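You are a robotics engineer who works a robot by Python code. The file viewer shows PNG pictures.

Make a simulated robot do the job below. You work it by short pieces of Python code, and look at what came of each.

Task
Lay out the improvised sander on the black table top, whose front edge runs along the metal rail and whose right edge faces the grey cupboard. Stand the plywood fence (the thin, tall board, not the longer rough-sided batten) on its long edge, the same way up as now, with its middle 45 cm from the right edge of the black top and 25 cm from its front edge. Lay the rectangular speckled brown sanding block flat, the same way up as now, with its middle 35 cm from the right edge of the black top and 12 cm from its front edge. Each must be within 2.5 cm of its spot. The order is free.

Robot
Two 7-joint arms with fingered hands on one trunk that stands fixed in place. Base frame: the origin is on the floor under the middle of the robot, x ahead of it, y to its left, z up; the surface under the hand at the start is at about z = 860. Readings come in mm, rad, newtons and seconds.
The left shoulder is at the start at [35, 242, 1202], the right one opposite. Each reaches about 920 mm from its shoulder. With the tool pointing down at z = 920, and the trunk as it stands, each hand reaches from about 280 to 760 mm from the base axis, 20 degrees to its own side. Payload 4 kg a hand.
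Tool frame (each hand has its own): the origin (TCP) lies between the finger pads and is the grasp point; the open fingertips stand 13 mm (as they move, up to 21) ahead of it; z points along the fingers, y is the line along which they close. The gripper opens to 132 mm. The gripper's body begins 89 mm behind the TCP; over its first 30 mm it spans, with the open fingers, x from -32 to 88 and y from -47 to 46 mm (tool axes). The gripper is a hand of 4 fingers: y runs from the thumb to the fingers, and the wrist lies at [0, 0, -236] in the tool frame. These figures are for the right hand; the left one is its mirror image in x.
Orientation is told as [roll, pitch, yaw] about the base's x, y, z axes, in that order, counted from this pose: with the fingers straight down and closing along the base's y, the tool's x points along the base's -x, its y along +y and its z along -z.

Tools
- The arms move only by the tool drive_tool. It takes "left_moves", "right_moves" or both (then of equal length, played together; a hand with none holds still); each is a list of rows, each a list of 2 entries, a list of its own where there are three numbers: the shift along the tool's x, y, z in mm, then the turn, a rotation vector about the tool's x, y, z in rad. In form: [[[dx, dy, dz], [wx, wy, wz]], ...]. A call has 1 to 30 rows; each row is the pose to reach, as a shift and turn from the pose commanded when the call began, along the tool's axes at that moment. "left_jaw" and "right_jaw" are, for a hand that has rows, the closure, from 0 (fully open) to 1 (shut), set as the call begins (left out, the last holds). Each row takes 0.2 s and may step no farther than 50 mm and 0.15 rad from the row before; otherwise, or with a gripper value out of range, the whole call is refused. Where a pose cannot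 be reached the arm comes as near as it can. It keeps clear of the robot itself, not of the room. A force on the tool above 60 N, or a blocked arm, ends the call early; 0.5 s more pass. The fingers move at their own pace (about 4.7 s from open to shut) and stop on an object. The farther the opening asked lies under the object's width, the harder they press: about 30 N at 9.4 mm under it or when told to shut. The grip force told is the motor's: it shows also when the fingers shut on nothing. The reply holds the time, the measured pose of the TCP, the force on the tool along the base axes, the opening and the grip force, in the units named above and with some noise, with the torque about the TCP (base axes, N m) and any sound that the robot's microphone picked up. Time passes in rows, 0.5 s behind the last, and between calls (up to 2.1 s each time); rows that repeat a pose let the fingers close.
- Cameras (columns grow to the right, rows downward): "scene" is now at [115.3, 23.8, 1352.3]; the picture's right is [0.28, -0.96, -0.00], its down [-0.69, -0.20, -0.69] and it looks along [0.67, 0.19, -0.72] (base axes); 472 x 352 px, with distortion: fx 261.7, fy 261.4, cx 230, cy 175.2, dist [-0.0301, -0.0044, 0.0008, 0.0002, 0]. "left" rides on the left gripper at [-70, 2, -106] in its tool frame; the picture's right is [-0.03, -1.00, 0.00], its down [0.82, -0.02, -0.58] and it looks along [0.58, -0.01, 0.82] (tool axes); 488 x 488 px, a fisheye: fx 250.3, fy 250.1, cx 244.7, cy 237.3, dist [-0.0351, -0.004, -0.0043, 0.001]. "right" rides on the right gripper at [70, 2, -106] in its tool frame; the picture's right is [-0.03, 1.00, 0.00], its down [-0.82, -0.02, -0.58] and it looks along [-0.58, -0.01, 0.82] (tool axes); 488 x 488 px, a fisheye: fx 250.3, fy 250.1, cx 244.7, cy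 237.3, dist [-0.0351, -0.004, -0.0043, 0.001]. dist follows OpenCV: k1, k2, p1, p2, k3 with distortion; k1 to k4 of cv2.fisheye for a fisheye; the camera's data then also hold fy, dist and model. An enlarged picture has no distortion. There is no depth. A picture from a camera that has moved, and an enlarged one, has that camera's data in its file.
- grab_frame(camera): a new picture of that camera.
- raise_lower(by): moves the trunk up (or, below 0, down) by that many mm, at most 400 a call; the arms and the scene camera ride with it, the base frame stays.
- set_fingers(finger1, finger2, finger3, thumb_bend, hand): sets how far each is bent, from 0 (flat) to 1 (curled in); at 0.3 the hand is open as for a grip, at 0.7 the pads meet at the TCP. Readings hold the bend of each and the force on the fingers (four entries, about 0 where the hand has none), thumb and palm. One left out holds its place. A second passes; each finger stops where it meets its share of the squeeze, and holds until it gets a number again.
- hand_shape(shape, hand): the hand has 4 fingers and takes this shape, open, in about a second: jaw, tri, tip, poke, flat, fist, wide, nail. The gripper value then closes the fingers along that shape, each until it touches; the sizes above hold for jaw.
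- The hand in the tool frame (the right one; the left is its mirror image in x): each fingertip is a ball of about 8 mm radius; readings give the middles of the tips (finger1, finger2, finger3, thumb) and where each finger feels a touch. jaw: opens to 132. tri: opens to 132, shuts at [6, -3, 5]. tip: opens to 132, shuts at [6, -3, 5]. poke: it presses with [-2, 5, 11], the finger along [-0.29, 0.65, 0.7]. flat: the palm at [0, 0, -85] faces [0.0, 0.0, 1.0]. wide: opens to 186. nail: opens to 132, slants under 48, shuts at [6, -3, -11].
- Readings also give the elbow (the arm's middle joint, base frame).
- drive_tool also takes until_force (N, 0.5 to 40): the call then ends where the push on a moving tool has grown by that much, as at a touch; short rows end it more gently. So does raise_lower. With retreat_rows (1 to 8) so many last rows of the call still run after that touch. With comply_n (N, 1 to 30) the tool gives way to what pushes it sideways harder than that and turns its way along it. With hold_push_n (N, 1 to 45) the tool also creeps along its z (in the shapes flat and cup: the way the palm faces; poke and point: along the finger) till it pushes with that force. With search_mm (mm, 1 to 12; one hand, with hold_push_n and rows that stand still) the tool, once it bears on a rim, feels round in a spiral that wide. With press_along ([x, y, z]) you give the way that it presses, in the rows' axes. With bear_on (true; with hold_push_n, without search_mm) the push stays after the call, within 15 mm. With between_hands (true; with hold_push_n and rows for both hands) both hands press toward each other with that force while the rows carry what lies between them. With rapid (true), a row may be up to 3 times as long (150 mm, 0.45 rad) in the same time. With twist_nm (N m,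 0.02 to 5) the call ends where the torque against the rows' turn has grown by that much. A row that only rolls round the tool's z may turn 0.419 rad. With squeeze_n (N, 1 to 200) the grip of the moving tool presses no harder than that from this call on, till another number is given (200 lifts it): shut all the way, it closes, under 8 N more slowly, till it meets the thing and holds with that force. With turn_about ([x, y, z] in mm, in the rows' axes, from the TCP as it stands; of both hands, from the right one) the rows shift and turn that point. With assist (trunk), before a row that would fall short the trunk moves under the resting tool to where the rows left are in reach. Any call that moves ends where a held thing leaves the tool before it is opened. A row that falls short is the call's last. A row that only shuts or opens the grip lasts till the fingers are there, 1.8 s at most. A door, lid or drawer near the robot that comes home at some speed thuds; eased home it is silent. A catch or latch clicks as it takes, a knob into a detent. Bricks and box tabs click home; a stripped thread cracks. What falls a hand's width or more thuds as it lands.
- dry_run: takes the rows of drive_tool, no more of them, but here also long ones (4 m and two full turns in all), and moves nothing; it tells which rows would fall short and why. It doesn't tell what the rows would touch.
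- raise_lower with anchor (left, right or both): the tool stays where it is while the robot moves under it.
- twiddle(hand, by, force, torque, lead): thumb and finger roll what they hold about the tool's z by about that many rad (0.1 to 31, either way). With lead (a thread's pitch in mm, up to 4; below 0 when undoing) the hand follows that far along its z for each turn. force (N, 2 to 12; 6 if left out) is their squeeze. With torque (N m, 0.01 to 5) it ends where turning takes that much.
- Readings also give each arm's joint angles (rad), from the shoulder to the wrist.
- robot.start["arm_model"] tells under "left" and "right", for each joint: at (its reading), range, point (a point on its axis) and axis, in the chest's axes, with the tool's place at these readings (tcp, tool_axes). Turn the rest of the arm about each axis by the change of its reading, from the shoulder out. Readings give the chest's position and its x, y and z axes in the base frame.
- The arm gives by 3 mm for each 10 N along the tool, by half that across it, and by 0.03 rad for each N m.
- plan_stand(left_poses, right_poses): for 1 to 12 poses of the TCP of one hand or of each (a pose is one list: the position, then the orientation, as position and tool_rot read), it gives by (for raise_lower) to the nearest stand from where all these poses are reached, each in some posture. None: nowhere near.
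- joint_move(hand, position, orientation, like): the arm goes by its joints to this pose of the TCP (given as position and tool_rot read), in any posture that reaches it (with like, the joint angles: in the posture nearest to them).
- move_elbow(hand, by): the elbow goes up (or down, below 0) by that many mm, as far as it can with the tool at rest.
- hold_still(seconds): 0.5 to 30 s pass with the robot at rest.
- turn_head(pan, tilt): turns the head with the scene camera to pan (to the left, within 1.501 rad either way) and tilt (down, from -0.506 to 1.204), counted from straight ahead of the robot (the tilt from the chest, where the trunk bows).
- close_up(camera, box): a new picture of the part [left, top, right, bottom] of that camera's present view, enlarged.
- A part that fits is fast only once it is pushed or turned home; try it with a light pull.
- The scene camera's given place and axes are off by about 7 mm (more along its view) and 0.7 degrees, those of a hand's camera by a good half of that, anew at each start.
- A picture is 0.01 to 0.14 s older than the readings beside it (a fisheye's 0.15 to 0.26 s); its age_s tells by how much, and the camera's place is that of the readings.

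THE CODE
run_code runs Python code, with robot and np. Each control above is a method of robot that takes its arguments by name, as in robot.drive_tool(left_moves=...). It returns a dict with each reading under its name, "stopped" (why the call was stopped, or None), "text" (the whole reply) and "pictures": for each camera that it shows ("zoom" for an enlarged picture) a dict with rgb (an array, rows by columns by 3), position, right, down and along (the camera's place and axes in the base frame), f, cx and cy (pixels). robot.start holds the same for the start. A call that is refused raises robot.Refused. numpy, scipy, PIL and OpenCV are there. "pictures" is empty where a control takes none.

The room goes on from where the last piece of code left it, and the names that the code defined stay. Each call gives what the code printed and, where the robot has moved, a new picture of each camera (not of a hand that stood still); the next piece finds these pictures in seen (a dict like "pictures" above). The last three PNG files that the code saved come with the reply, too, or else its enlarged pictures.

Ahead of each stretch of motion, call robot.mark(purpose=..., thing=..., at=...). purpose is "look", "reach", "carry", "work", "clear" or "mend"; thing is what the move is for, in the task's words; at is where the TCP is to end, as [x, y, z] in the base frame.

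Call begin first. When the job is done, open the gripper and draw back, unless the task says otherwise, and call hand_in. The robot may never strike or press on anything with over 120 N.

Request:
begin()

```text
The code runs in /workdir/runs/start0.
clock: 0.0
left_position: [482.5, 439.6, 1145.4]
left_tool_rot: [-0.001, 0.002, 0.0]
left_force: [-0.5, -0.3, 0.3]
left_moment: [-0.03, 0.0, -0.01]
left_grip_width: 131.8
left_grip_force: 0.1
left_shape: jaw
left_bend: [0.3, 0.3, 0.3, 0.3]
left_finger forces: [0.1, 0.1, 0.1, 0.0, 0.0, 0.0]
left_fingertips: [[-18.0, 74.4, 4.8], [18.0, 74.0, 5.5], [18.5, -73.9, 5.2], [-18.3, -74.1, 5.2]]
left_joint angles: [1.812, 1.133, -1.293, 1.59, -1.477, 2.011, -1.082]
left_elbow: [205.7, 551.5, 1243.2]
right_position: [471.2, 24.9, 1161.6]
right_tool_rot: [-0.001, 0.0, -0.001]
right_force: [0.3, 0.3, 0.0]
right_moment: [-0.01, 0.0, 0.0]
right_grip_width: 132.0
right_grip_force: 0.0
right_shape: jaw
right_bend: [0.3, 0.3, 0.3, 0.3]
right_finger forces: [0.1, 0.0, 0.0, 0.1, 0.0, 0.1]
right_fingertips: [[17.8, 74.4, 4.1], [-17.8, 74.1, 4.6], [-18.5, -73.6, 4.6], [17.8, -73.6, 5.0]]
right_joint angles: [1.756, 0.124, -1.155, 1.461, 1.658, -2.011, -0.187]
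right_elbow: [386.2, -258.5, 1259.4]
trunk travel left (down, up): [-428.0, 327.0]
chest position: [14.6, -0.6, 1202.0]
chest axes: [[0.9982, -0.0002, -0.0592], [0.0002, 1.0, -0.0001], [0.0592, 0.0, 0.9982]]
head pan, tilt: [0.279, 0.801]
at 0 s; pictures: scene, right, left
```

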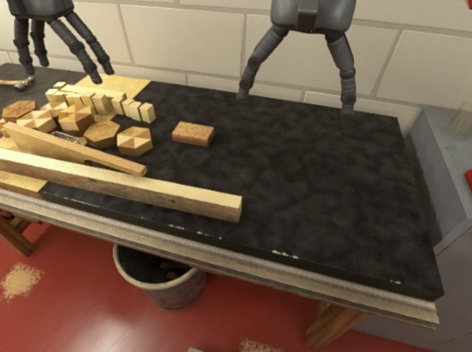

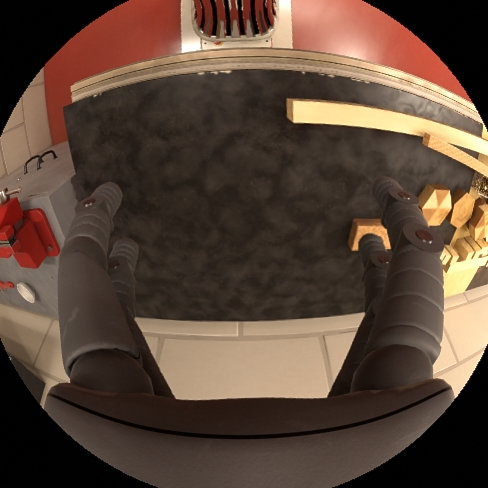

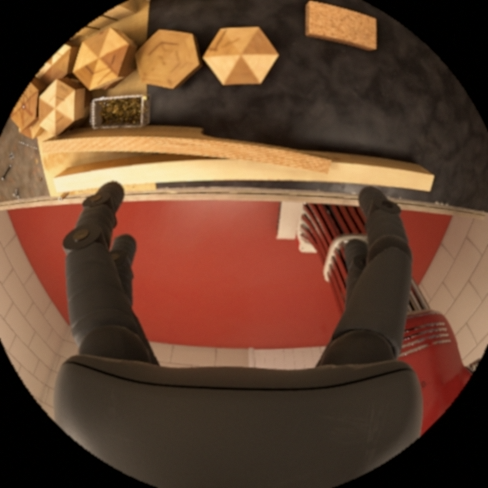

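```python
import cv2, json
from PIL import Image
print(robot.start.keys())
for k,v in robot.start['pictures'].items():
    print(k,{a:(b if a!='rgb' else b.shape) for a,b in v.items()})
print(robot.start['arm_model'])
P0=robot.start['pictures']
def save(p,name,s=2):
    im=Image.fromarray(np.asarray(p['rgb']).astype(np.uint8))
    im=im.resize((int(im.width*s),int(im.height*s)),Image.LANCZOS); im.save(name)
save(P0['scene'],'s.png',3);save(P0['left'],'l.png',2.5);save(P0['right'],'r.png',2.5)
```

```text
dict_keys(['stopped', 'text', 'clock', 'left_position', 'left_tool_rot', 'left_force', 'left_moment', 'left_grip_width', 'left_grip_force', 'left_shape', 'left_bend', 'left_finger forces', 'left_fingertips', 'left_joint angles', 'left_elbow', 'right_position', 'right_tool_rot', 'right_force', 'right_moment', 'right_grip_width', 'right_grip_force', 'right_shape', 'right_bend', 'right_finger forces', 'right_fingertips', 'right_joint angles', 'right_elbow', 'trunk travel left (down, up)', 'chest position', 'chest axes', 'head pan, tilt', 'pictures', 'arm_model'])
scene {'position': array([ 115.3,   23.8, 1352.3]), 'right': array([ 2.761e-01, -9.611e-01, -2.000e-04]), 'down': array([-0.6914, -0.1985, -0.6947]), 'along': array([ 0.6676,  0.1919, -0.7193]), 'f': 261.7, 'cx': 230.0, 'cy': 175.2, 'fy': 261.4, 'dist': array([-0.0301, -0.0044,  0.0008,  0.0002,  0.    ]), 'model': 'radial', 'age_s': 0.029, 'rgb': (352, 472, 3)}
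right {'position': array([ 402.5,   27.7, 1267.6]), 'right': array([0.0264, 0.9997, 0.0023]), 'down': array([ 0.8155, -0.0228,  0.5783]), 'along': array([ 0.5782, -0.0134, -0.8158]), 'f': 250.3, 'cx': 244.7, 'cy': 237.3, 'fy': 250.1, 'dist': array([-0.0351, -0.004 , -0.0043,  0.001 ]), 'model': 'fisheye', 'age_s': 0.256, 'rgb': (488, 488, 3)}
left {'position': array([ 551.3,  440.9, 1252. ]), 'right': array([ 2.560e-02, -9.997e-01,  3.000e-04]), 'down': array([-0.8153, -0.0207,  0.5787]), 'along': array([-0.5785, -0.0151, -0.8155]), 'f': 250.3, 'cx': 244.7, 'cy': 237.3, 'fy': 250.1, 'dist': array([-0.0351, -0.004 , -0.0043,  0.001 ]), 'model': 'fisheye', 'age_s': 0.189, 'rgb': (488, 488, 3)}
{'left': {'at': [1.8113, 1.13272, -1.29277, 1.58982, -1.47655, 2.01097, -1.08158], 'range': [[-1.15192, 2.96706], [-0.40143, 2.56563], [-2.56563, 2.56563], [0.03491, 2.51327], [-2.86234, 2.86234], [-2.00713, 2.00713], [-3.00197, 3.00197]], 'point': [[18.8, 170.3, 1.5], [18.8, 242.3, 1.5], [62.5, 338.4, 12.2], [188.5, 549.9, 52.0], [282.3, 533.2, 104.8], [453.7, 438.9, 209.6], [456.9, 438.8, 154.7]], 'axis': [[0.0, -1.0, -0.0001], [-0.2391, -0.0001, 0.971], [-0.4119, -0.9055, -0.1015], [0.4711, -0.1164, -0.8743], [-0.772, 0.4251, -0.4726], [0.4692, 0.8827, 0.0276], [-0.059, 0.0001, 0.9983]], 'slides': [False, False, False, False, False, False, False], 'tcp': [467.6, 438.8, -26.3], 'tool_axes': [[-0.9983, 0.0, -0.059], [0.0, 1.0, -0.0001], [0.059, -0.0001, -0.9983]]}, 'right': {'at': [1.75545, 0.12305, -1.15506, 1.46136, 1.65789, -2.01062, -0.18623], 'range': [[-1.15192, 2.96706], [-0.40143, 2.56563], [-2.56563, 2.56563], [0.03491, 2.51327], [-2.86234, 2.86234], [-2.00713, 2.00713], [-3.00197, 3.00197]], 'point': [[18.8, -170.5, 1.4], [18.8, -242.5, 1.4], [122.3, -255.5, 20.9], [364.8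, -257.9, 79.0], [409.5, -171.8, 128.7], [441.0, 25.5, 225.3], [444.3, 25.5, 170.4]], 'axis': [[0.0, -1.0, -0.0001], [0.1844, 0.0001, -0.9828], [0.9754, -0.1228, 0.183], [-0.2175, -0.4008, 0.89], [0.1423, 0.8891, 0.4351], [0.9809, -0.1856, 0.0584], [0.0595, 0.0001, -0.9982]], 'slides': [False, False, False, False, False, False, False], 'tcp': [455.1, 25.5, -10.7], 'tool_axes': [[-0.9982, 0.0003, -0.0595], [0.0003, 1.0, 0.0001], [0.0595, 0.0001, -0.9982]]}}
at 0 s; pictures: s.png, l.png, r.png
```

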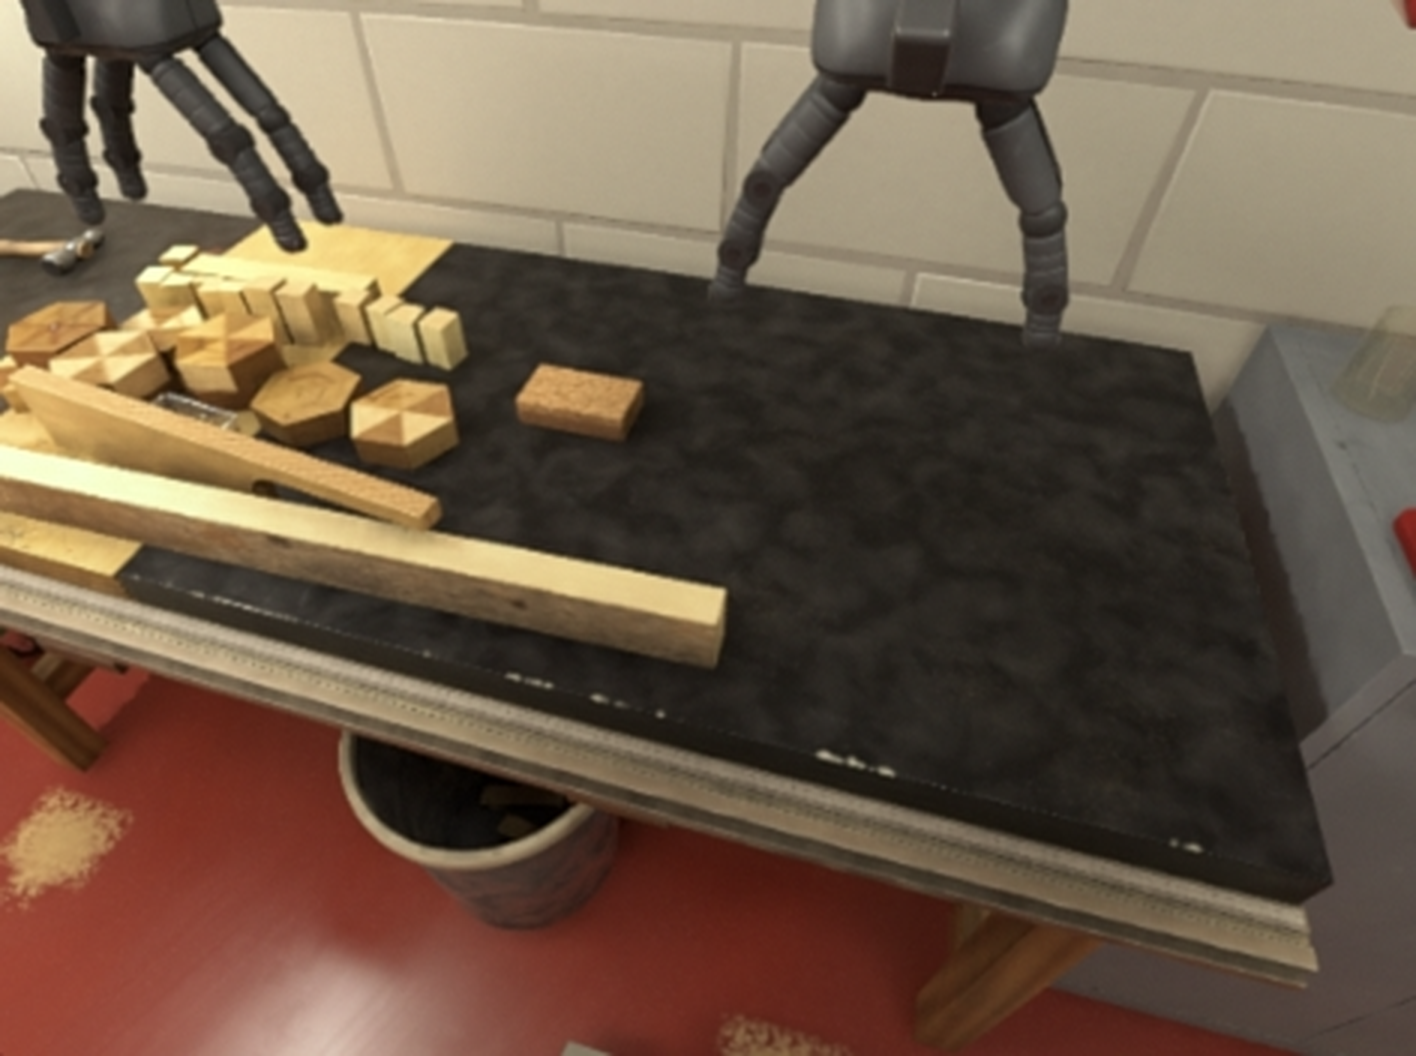

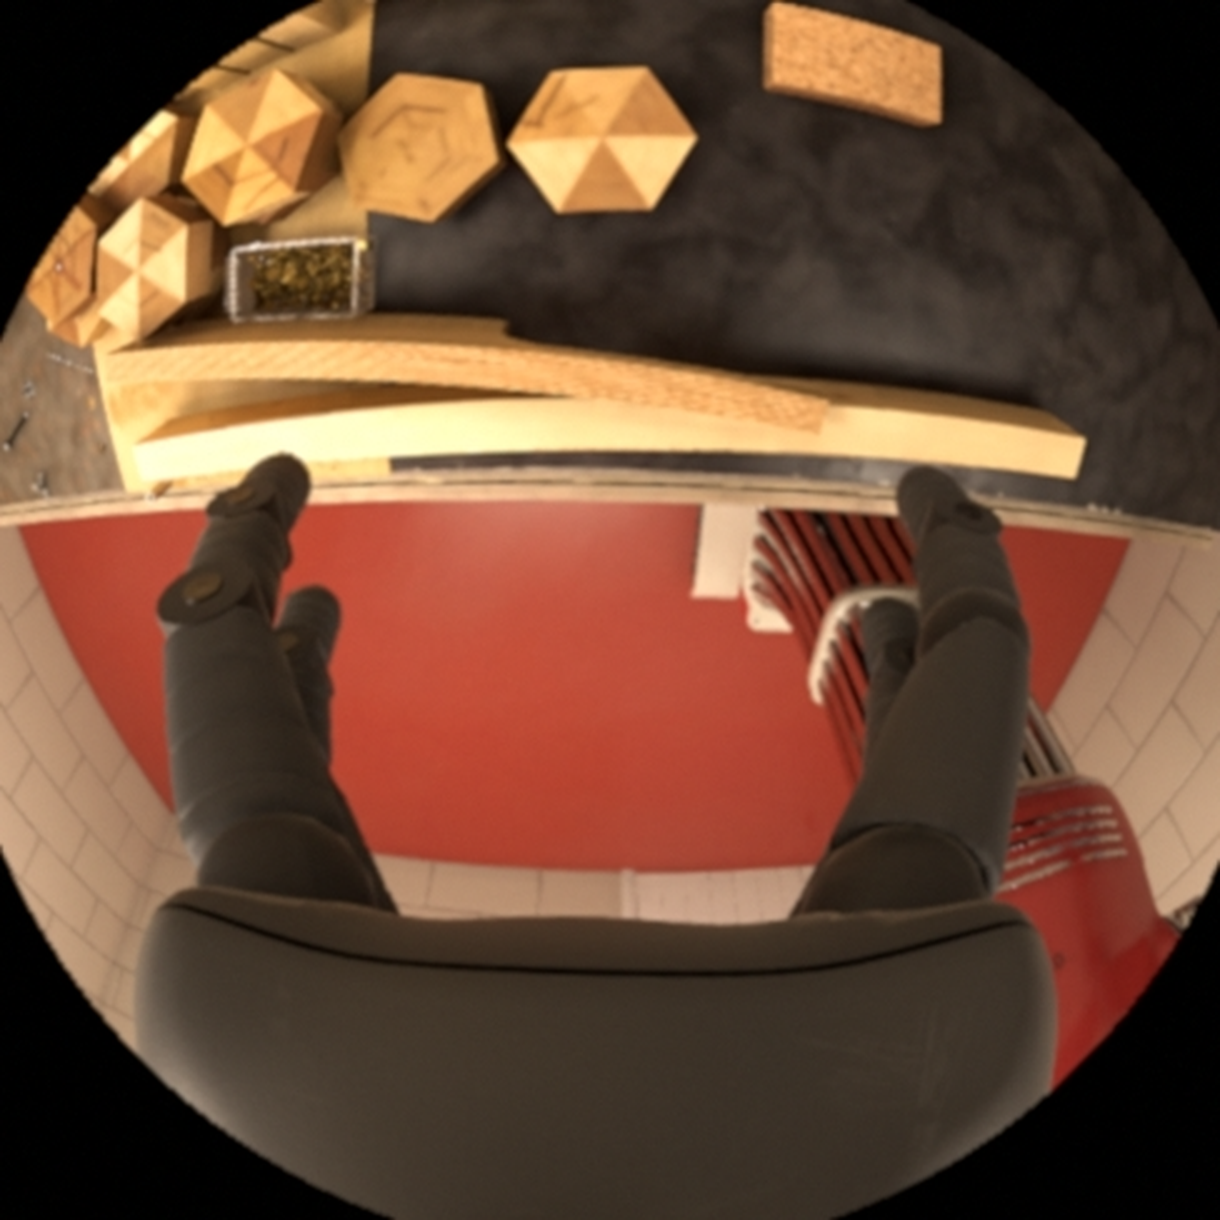

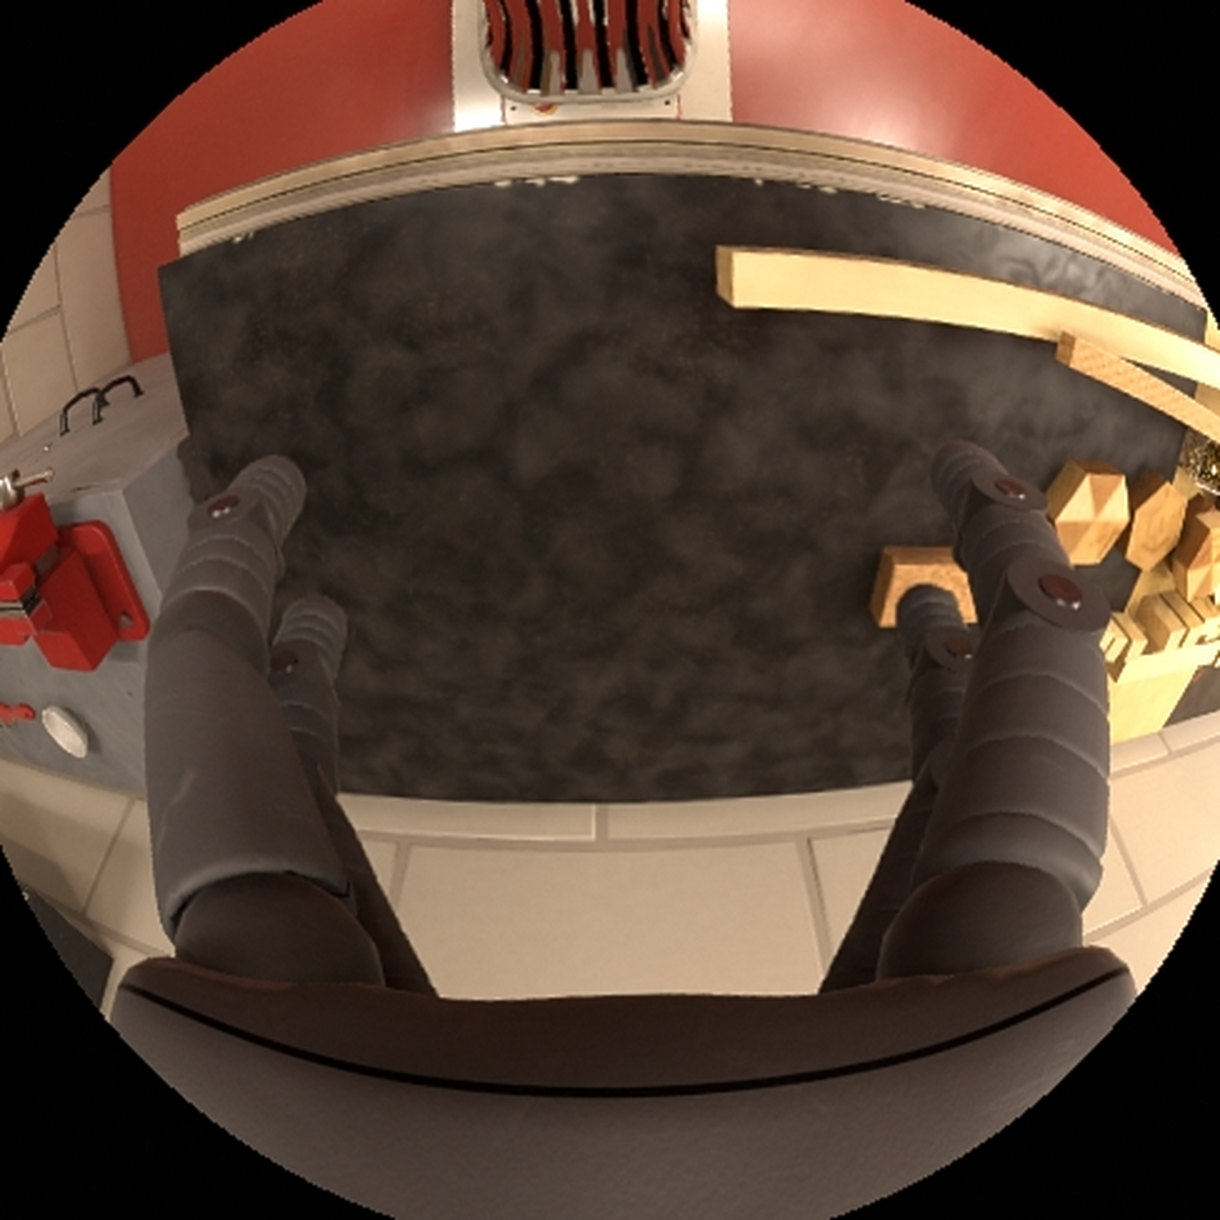

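```python
Z={}
def cu(cam,box,name):
    r=robot.close_up(camera=cam,box=box)
    p=r['pictures']['zoom']; Z[name]=p
    print(name,{a:(b if a!='rgb' else b.shape) for a,b in p.items()})
    Image.fromarray(np.asarray(p['rgb']).astype(np.uint8)).save(name+'.png')
    return p
cu('scene',[0,100,160,220],'s1');
cu('left',[20,100,220,220],'l1');
cu('left',[180,100,380,220],'l2');
```

```text
s1 {'position': array([ 115.3,   23.8, 1352.3]), 'right': array([ 2.761e-01, -9.611e-01, -2.000e-04]), 'down': array([-0.6914, -0.1985, -0.6947]), 'along': array([ 0.6676,  0.1919, -0.7193]), 'f': 737.3, 'cx': 669.5, 'cy': 220.4, 'age_s': 0.029, 'rgb': (351, 472, 3)}
l1 {'position': array([ 551.3,  440.9, 1252. ]), 'right': array([ 2.560e-02, -9.997e-01,  3.000e-04]), 'down': array([-0.8153, -0.0207,  0.5787]), 'along': array([-0.5785, -0.0151, -0.8155]), 'f': 297.9, 'cx': 517.3, 'cy': 412.4, 'age_s': 0.189, 'rgb': (488, 488, 3)}
l2 {'position': array([ 551.3,  440.9, 1252. ]), 'right': array([ 2.560e-02, -9.997e-01,  3.000e-04]), 'down': array([-0.8153, -0.0207,  0.5787]), 'along': array([-0.5785, -0.0151, -0.8155]), 'f': 483.7, 'cx': 145.5, 'cy': 434.5, 'age_s': 0.189, 'rgb': (488, 488, 3)}
at 0 s; pictures: s1.png, l1.png, l2.png
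```

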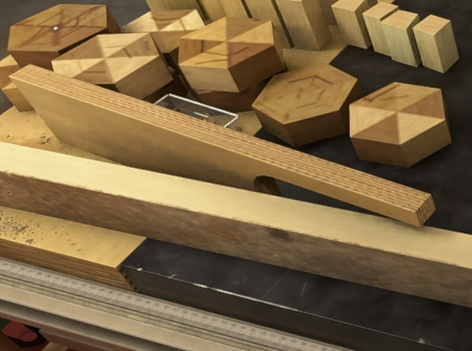

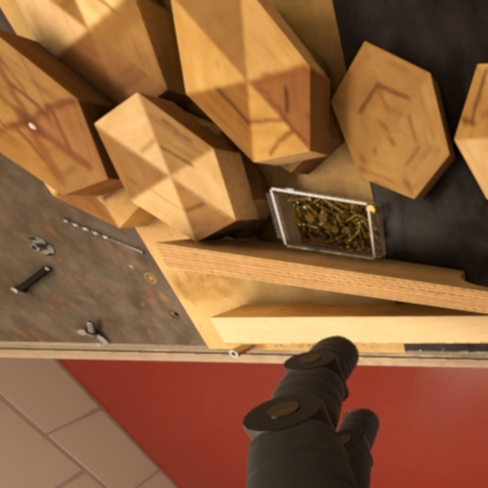

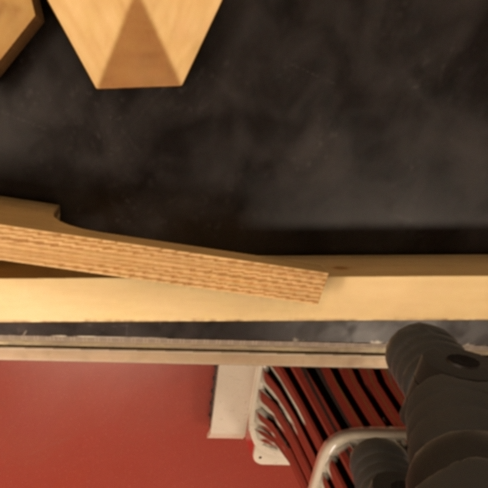

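```python
def cu(cam,box,name,s=2):
    r=robot.close_up(camera=cam,box=box)
    p=r['pictures']['zoom']; Z[name]=p
    print(name,p['f'],p['cx'],p['cy'],p['rgb'].shape)
    save(p,name+'.png',s)
    return p
cu('scene',[0,110,80,170],'s2');
cu('scene',[75,135,155,195],'s3');
cu('right',[408,110,488,190],'r1');
```

```text
s2 1440.1 1306.3 375.7 (351, 472, 3)
s3 1508.0 905.1 235.4 (351, 472, 3)
r1 255.0 -59.0 546.7 (488, 488, 3)
at 0 s; pictures: s2.png, s3.png, r1.png
```

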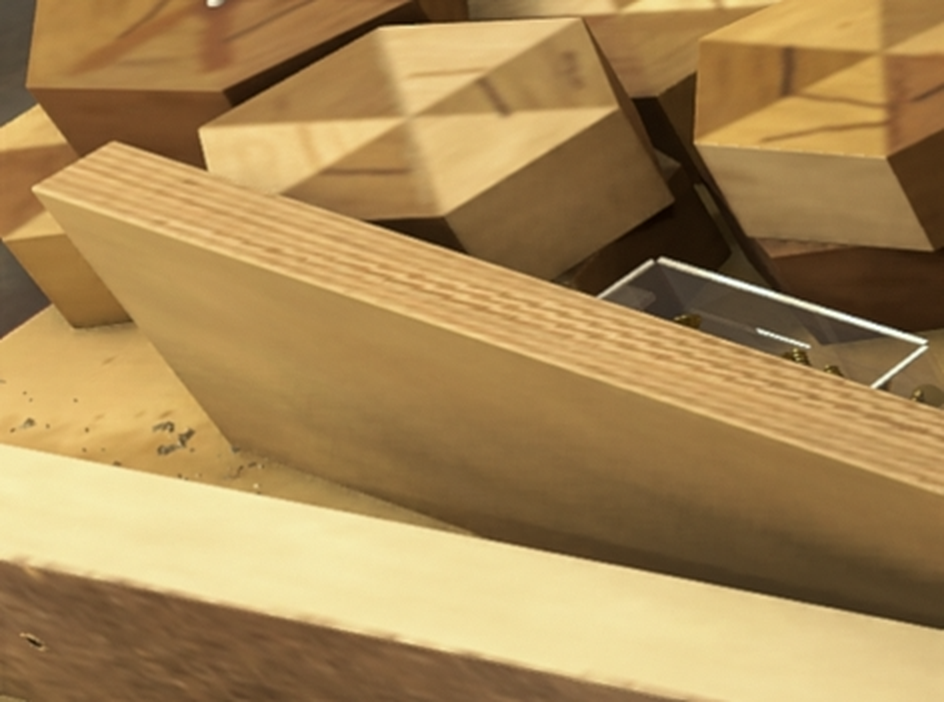

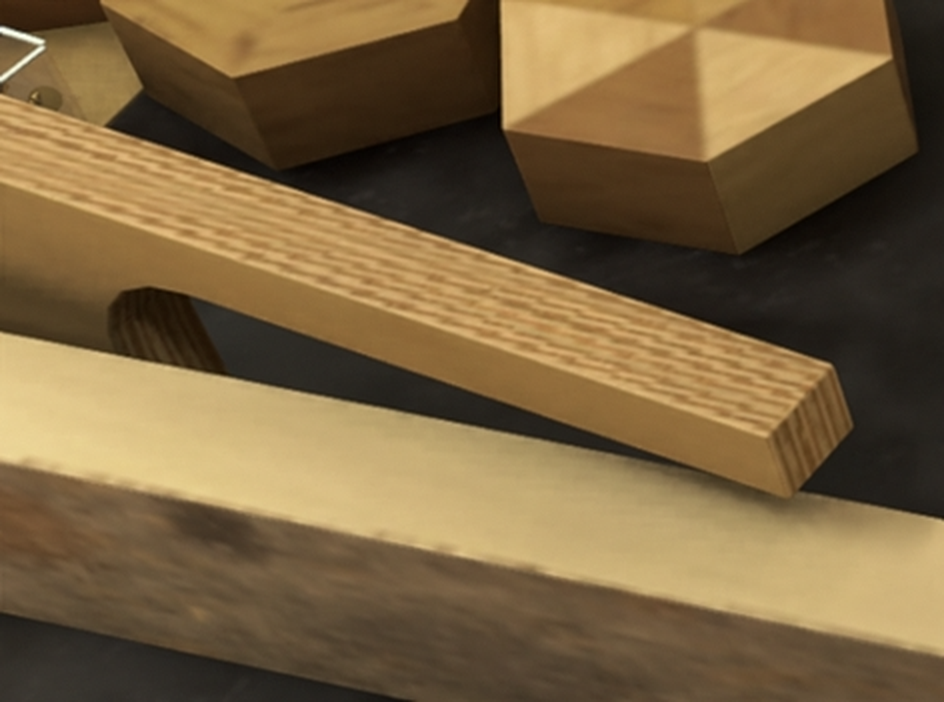

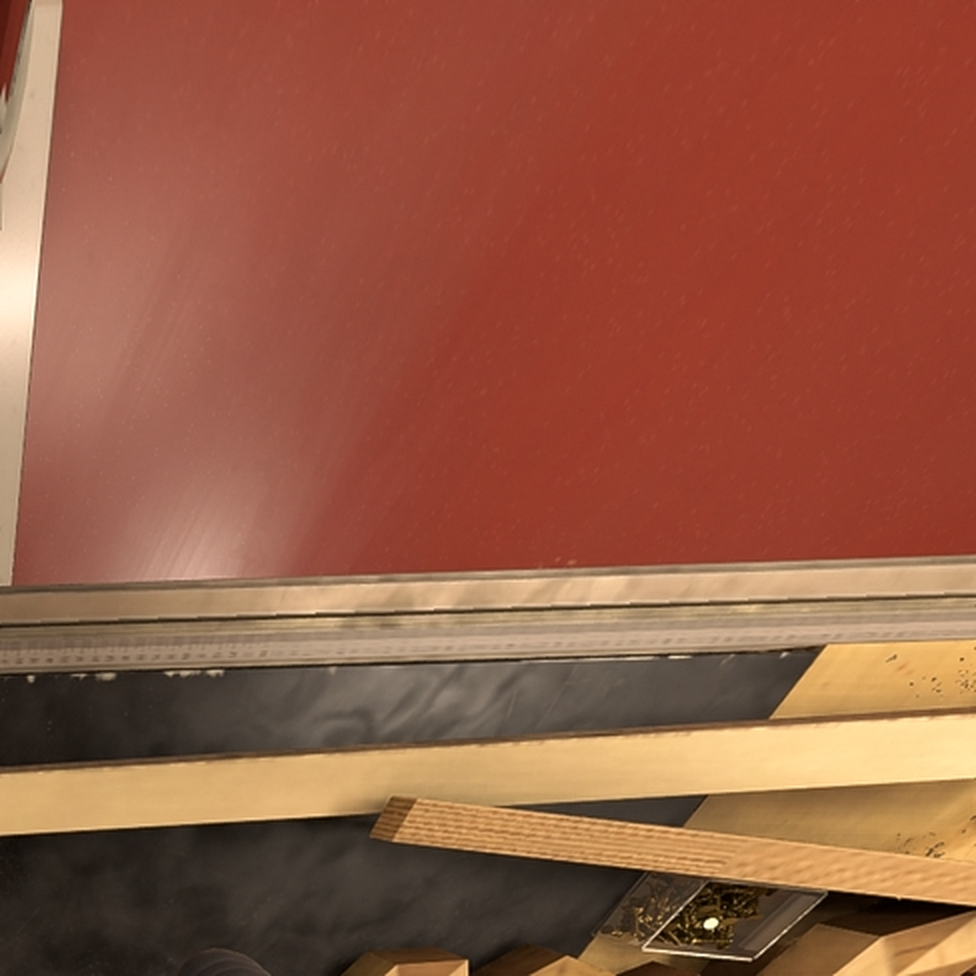

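```python
def ray(p,u,v):
    f=p['f']; fy=p.get('fy',f)
    K=np.array([[f,0,p['cx']],[0,fy,p['cy']],[0,0,1.]])
    pt=np.array([[[u,v]]],float)
    m=p.get('model')
    if m=='fisheye': x,y=cv2.fisheye.undistortPoints(pt,K,np.array(p['dist'],float))[0,0]
    elif m=='radial': x,y=cv2.undistortPoints(pt,K,np.array(p['dist'],float))[0,0]
    else: x,y=(u-p['cx'])/f,(v-p['cy'])/fy
    d=x*np.array(p['right'])+y*np.array(p['down'])+np.array(p['along'])
    return np.array(p['position'],float),d/np.linalg.norm(d)
def proj(p,X):
    X=np.atleast_2d(np.array(X,float))-np.array(p['position'])
    x=X@np.array(p['right']);y=X@np.array(p['down']);z=X@np.array(p['along'])
    f=p['f']; fy=p.get('fy',f); m=p.get('model')
    if m=='fisheye':
        r=np.hypot(x,y); th=np.arctan2(r,z); k=p['dist']
        td=th*(1+k[0]*th**2+k[1]*th**4+k[2]*th**6+k[3]*th**8)
        a=x/np.maximum(r,1e-9)*td;b=y/np.maximum(r,1e-9)*td
    else:
        z=np.where(z>1,z,np.nan)
        a=x/z;b=y/z
        if m=='radial':
            k1,k2,p1,p2,k3=p['dist'];r2=a*a+b*b;g=1+k1*r2+k2*r2**2+k3*r2**3
            a,b=a*g+2*p1*a*b+p2*(r2+2*a*a),b*g+p1*(r2+2*b*b)+2*p2*a*b
            a=np.where(r2<3,a,np.nan)
    return np.stack([f*a+p['cx'],fy*b+p['cy']],1)
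def onz(p,u,v,z):
    o,d=ray(p,u,v); return o+d*(z-o[2])/d[2]
def tri(*obs):
    A=np.zeros((3,3));b=np.zeros(3);R=[ray(*o) for o in obs]
    for o,d in R:
        M=np.eye(3)-np.outer(d,d);A+=M;b+=M@o
    X=np.linalg.solve(A,b)
    return X.round(1),[round(float(np.linalg.norm(np.cross(X-o,d))),1) for o,d in R]
def S(p,u,v,s): return (p,(u+.5)/s-.5,(v+.5)/s-.5)
def ortho(p,z,xr=(200,950),yr=(-400,900),s=1.0,grid=True):
    xs=np.arange(xr[1],xr[0],-1/s);ys=np.arange(yr[1],yr[0],-1/s)
    Y,X=np.meshgrid(ys,xs)
    uv=proj(p,np.stack([X.ravel(),Y.ravel(),np.full(X.size,z)],1))
    uv=np.nan_to_num(uv,nan=-10).astype(np.float32)
    im=cv2.remap(np.asarray(p['rgb']).astype(np.uint8),uv[:,0].reshape(X.shape),uv[:,1].reshape(X.shape),cv2.INTER_CUBIC)
    if grid:
        for x in range(int(np.ceil(xr[0]/100)*100),xr[1],100):
            r=int((xr[1]-x)*s); cv2.line(im,(0,r),(im.shape[1],r),(0,160,160),1); cv2.putText(im,str(x),(2,r-2),0,0.45,(0,255,255),1)
        for y in range(int(np.ceil(yr[0]/100)*100),yr[1],100):
            c=int((yr[1]-y)*s); cv2.line(im,(c,0),(c,im.shape[0]),(0,160,160),1); cv2.putText(im,str(y),(c+2,12),0,0.45,(0,255,255),1)
    return im
for k in P0: Image.fromarray(ortho(P0[k],860)).save('o_'+k+'.png')
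print('tail top near',tri(S(Z['s3'],768,436,2),S(Z['l2'],319,303,1),S(Z['r1'],417,798,2)))
print('tail top far',tri(S(Z['s3'],833,364,2),S(Z['l2'],328,272,1),S(Z['r1'],393,841,2)))
print('tail bot near',tri(S(Z['s3'],789,498,2),S(Z['r1'],392,796,2)))
print('left top near',tri(S(Z['s2'],33,188,2),S(Z['l1'],166,266,1)))
print('left top far',tri(S(Z['s2'],113,142,2),S(Z['l1'],157,242,1)))
print('left bot near',onz(*S(Z['s2'],235,447,2),860))
print('notch bot far',onz(*S(Z['l2'],59,205,1),860))
```

```text
tail top near (array([442.2, 323.3, 946.3]), [3.4, 1.8, 3.1])
tail top far (array([463. , 321.9, 946.2]), [3.7, 2.5, 2.6])
tail bot near (array([439.8, 317.5, 936.2]), [1.8, 1.8])
left top near (array([493.4, 762.3, 954.7]), [3.1, 3.1])
left top far (array([512.4, 757.2, 955.8]), [3.7, 3.7])
left bot near [506.35618252 791.28531373 860.        ]
notch bot far [480.73226177 503.28816693 860.        ]
at 0 s; pictures: o_scene.png, o_right.png, o_left.png
```

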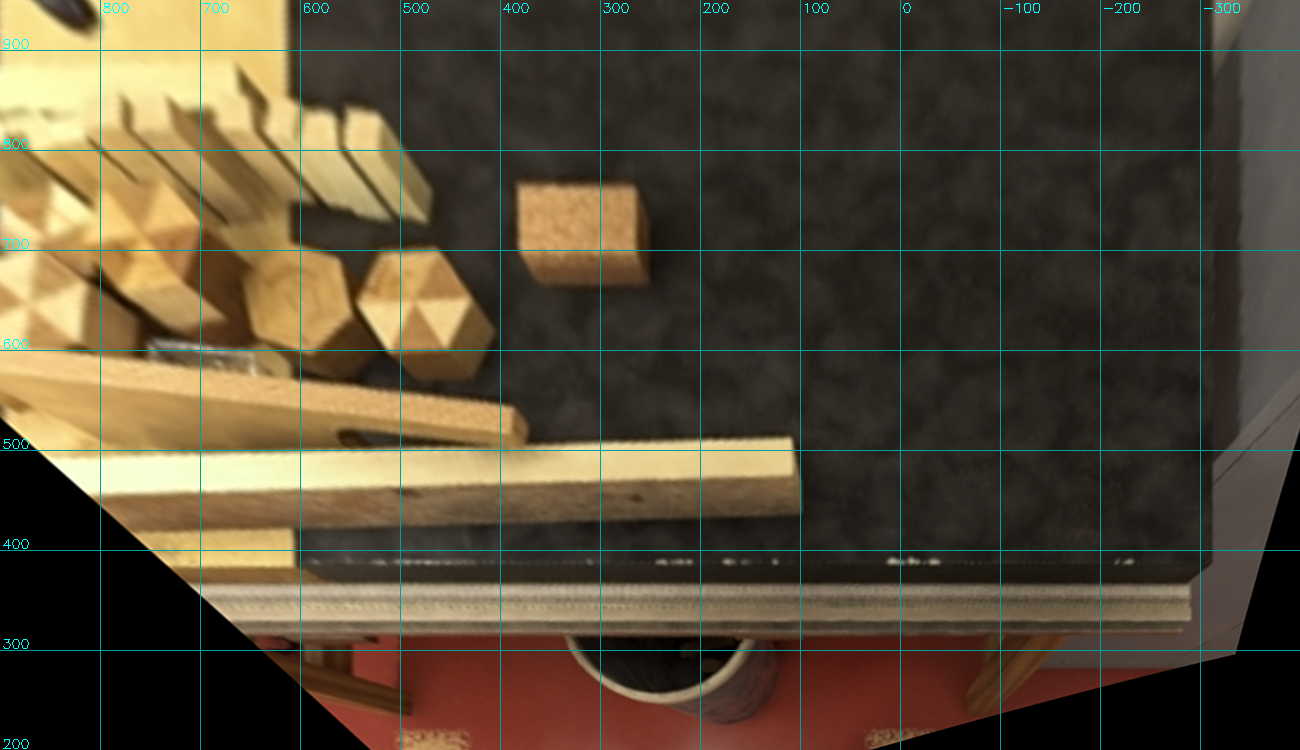

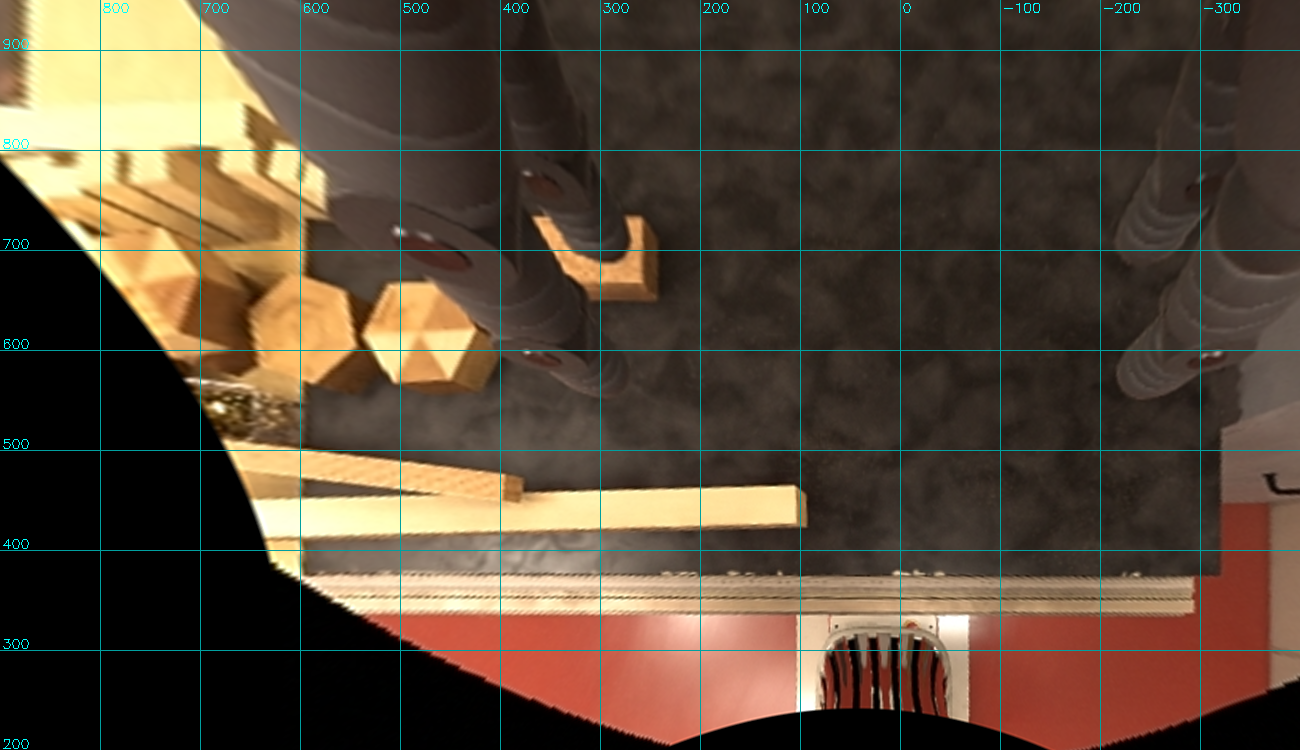

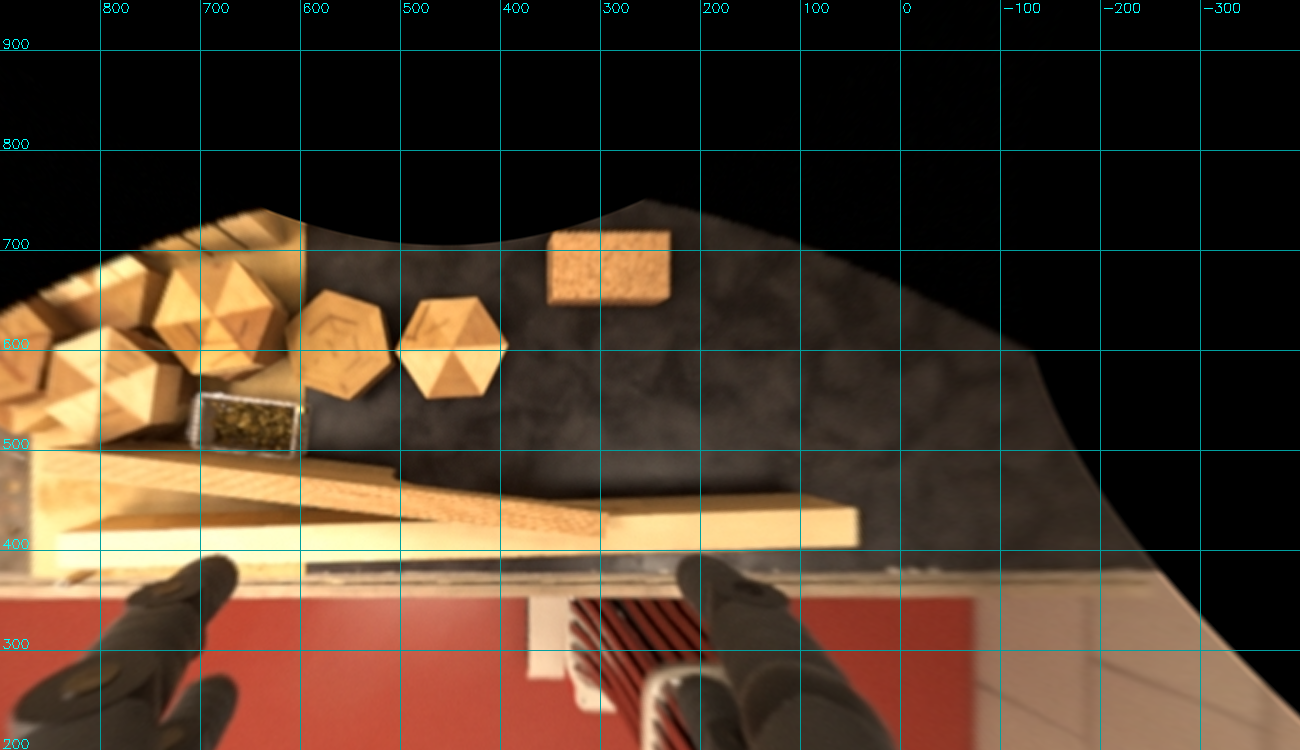

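```python
cu('scene',[385,260,465,320],'s4');
cu('scene',[190,180,270,240],'s5');
cu('scene',[110,100,220,182],'s6');
```

```text
s4 1405.7 -844.6 -461.4 (351, 472, 3)
s5 1525.5 235.9 -28.1 (351, 472, 3)
s6 1107.6 513.5 321.8 (351, 472, 3)
at 0 s; pictures: s4.png, s5.png, s6.png
```

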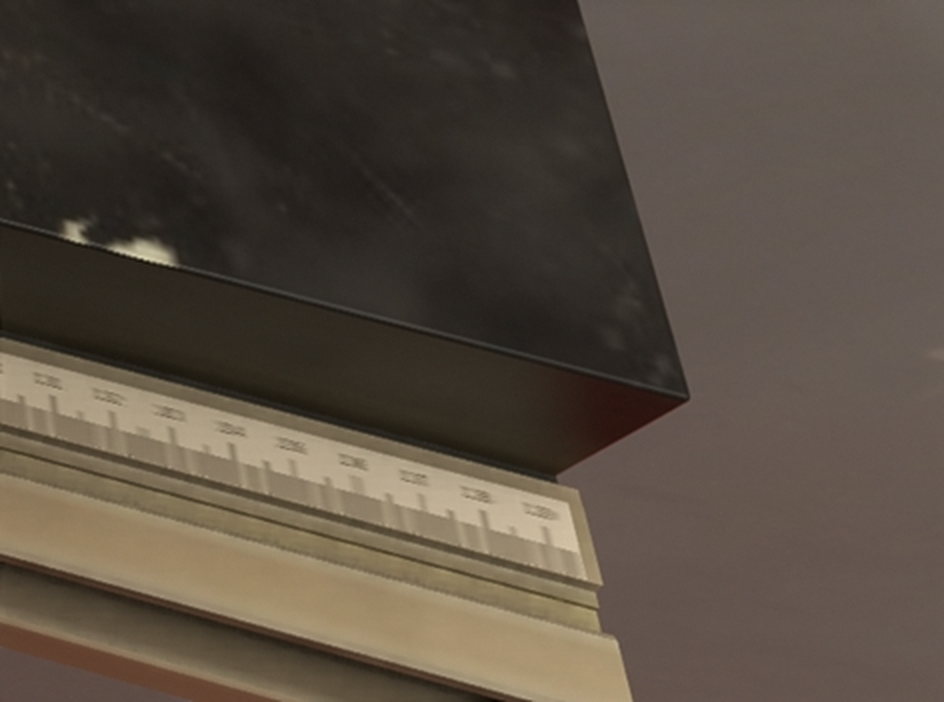

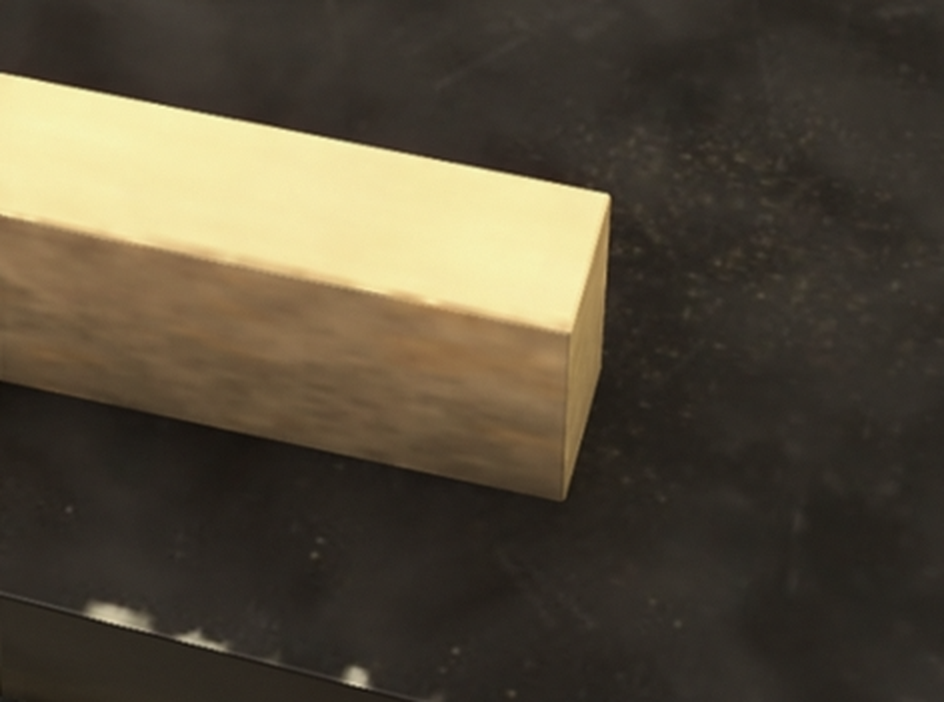

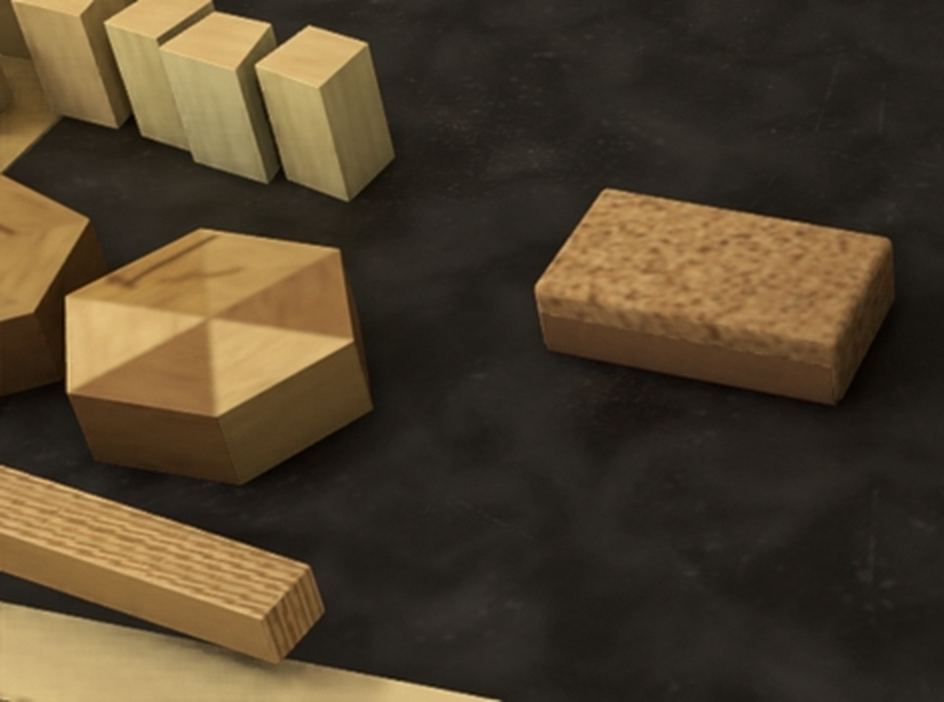

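```python
cu('right',[50,80,110,130],'r2');
cu('right',[260,60,345,135],'r3');
cu('right',[340,175,460,265],'r4');
```

```text
r2 699.7 950.1 812.2 (488, 488, 3)
r3 921.4 -38.1 890.5 (488, 488, 3)
r4 554.2 -223.8 302.7 (488, 488, 3)
at 0 s; pictures: r2.png, r3.png, r4.png
```

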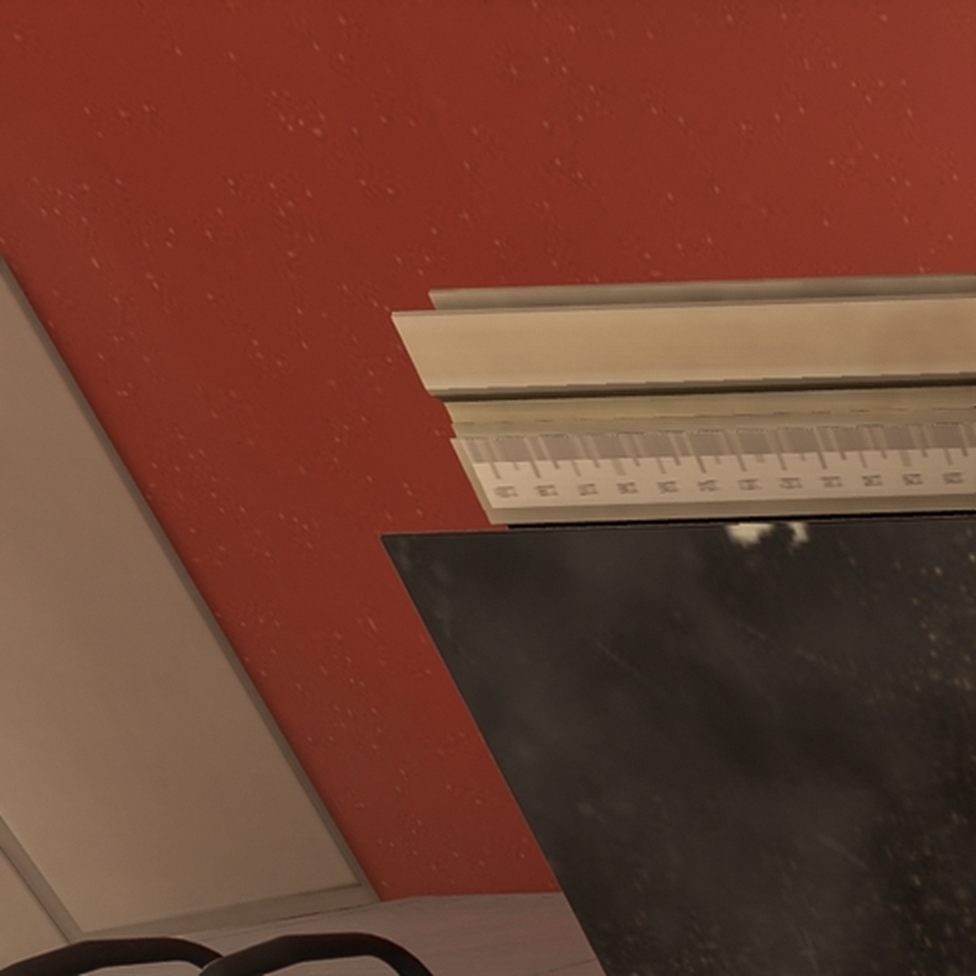

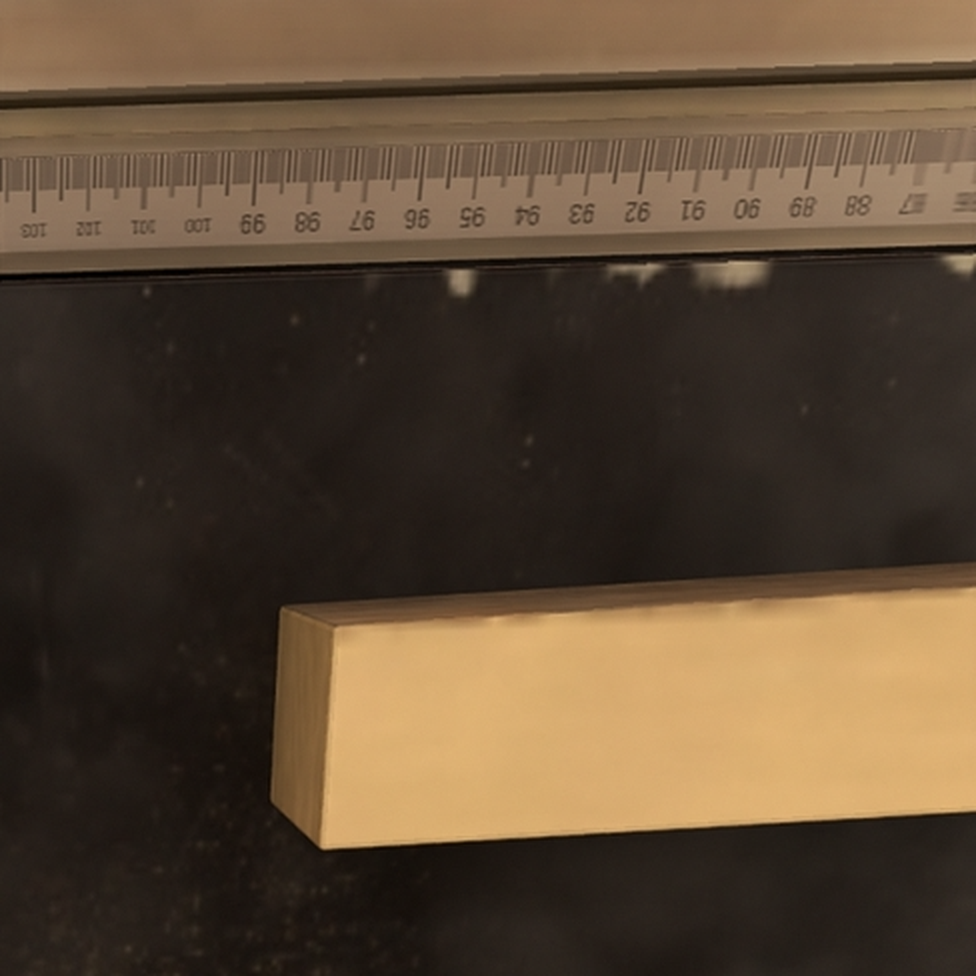

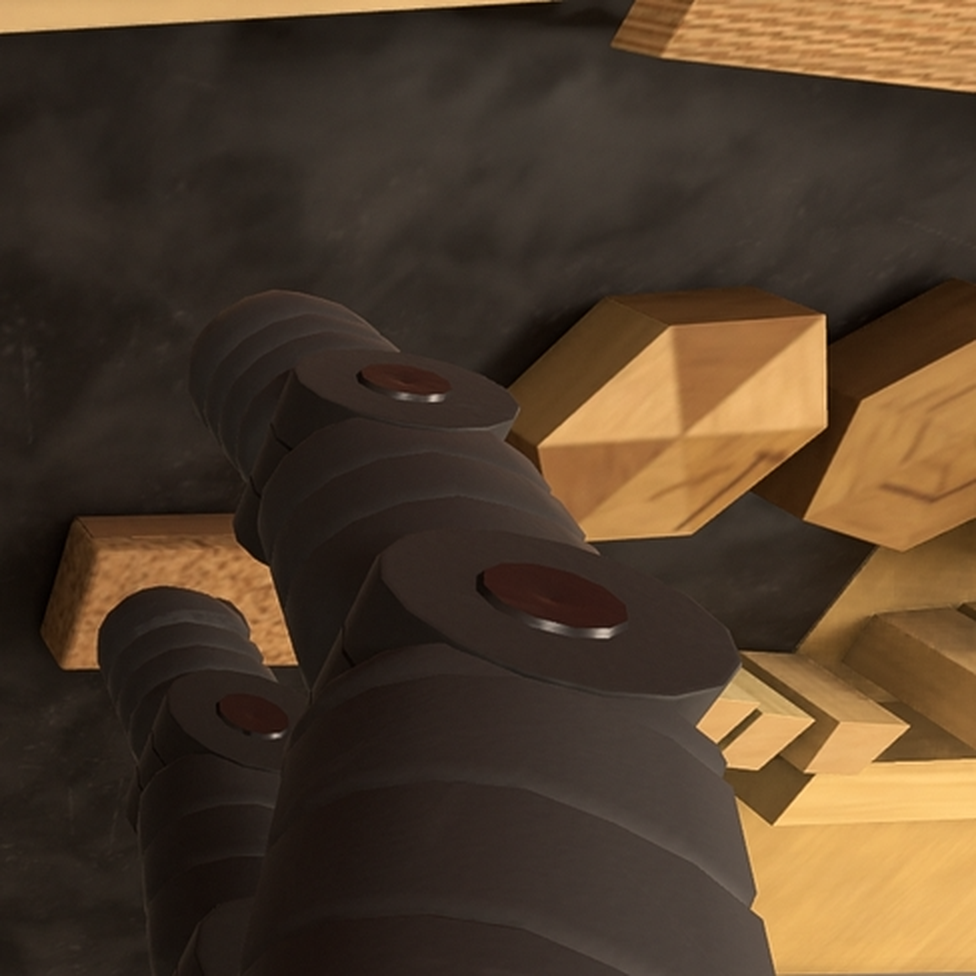

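```python
cu('left',[295,0,385,60],'l3');
cu('left',[195,15,285,95],'l4');
cu('left',[395,150,460,215],'l5');
```

```text
l3 258.4 -66.2 553.9 (488, 488, 3)
l4 694.2 264.5 939.0 (488, 488, 3)
l5 761.8 -533.5 490.7 (488, 488, 3)
at 0 s; pictures: l3.png, l4.png, l5.png
```

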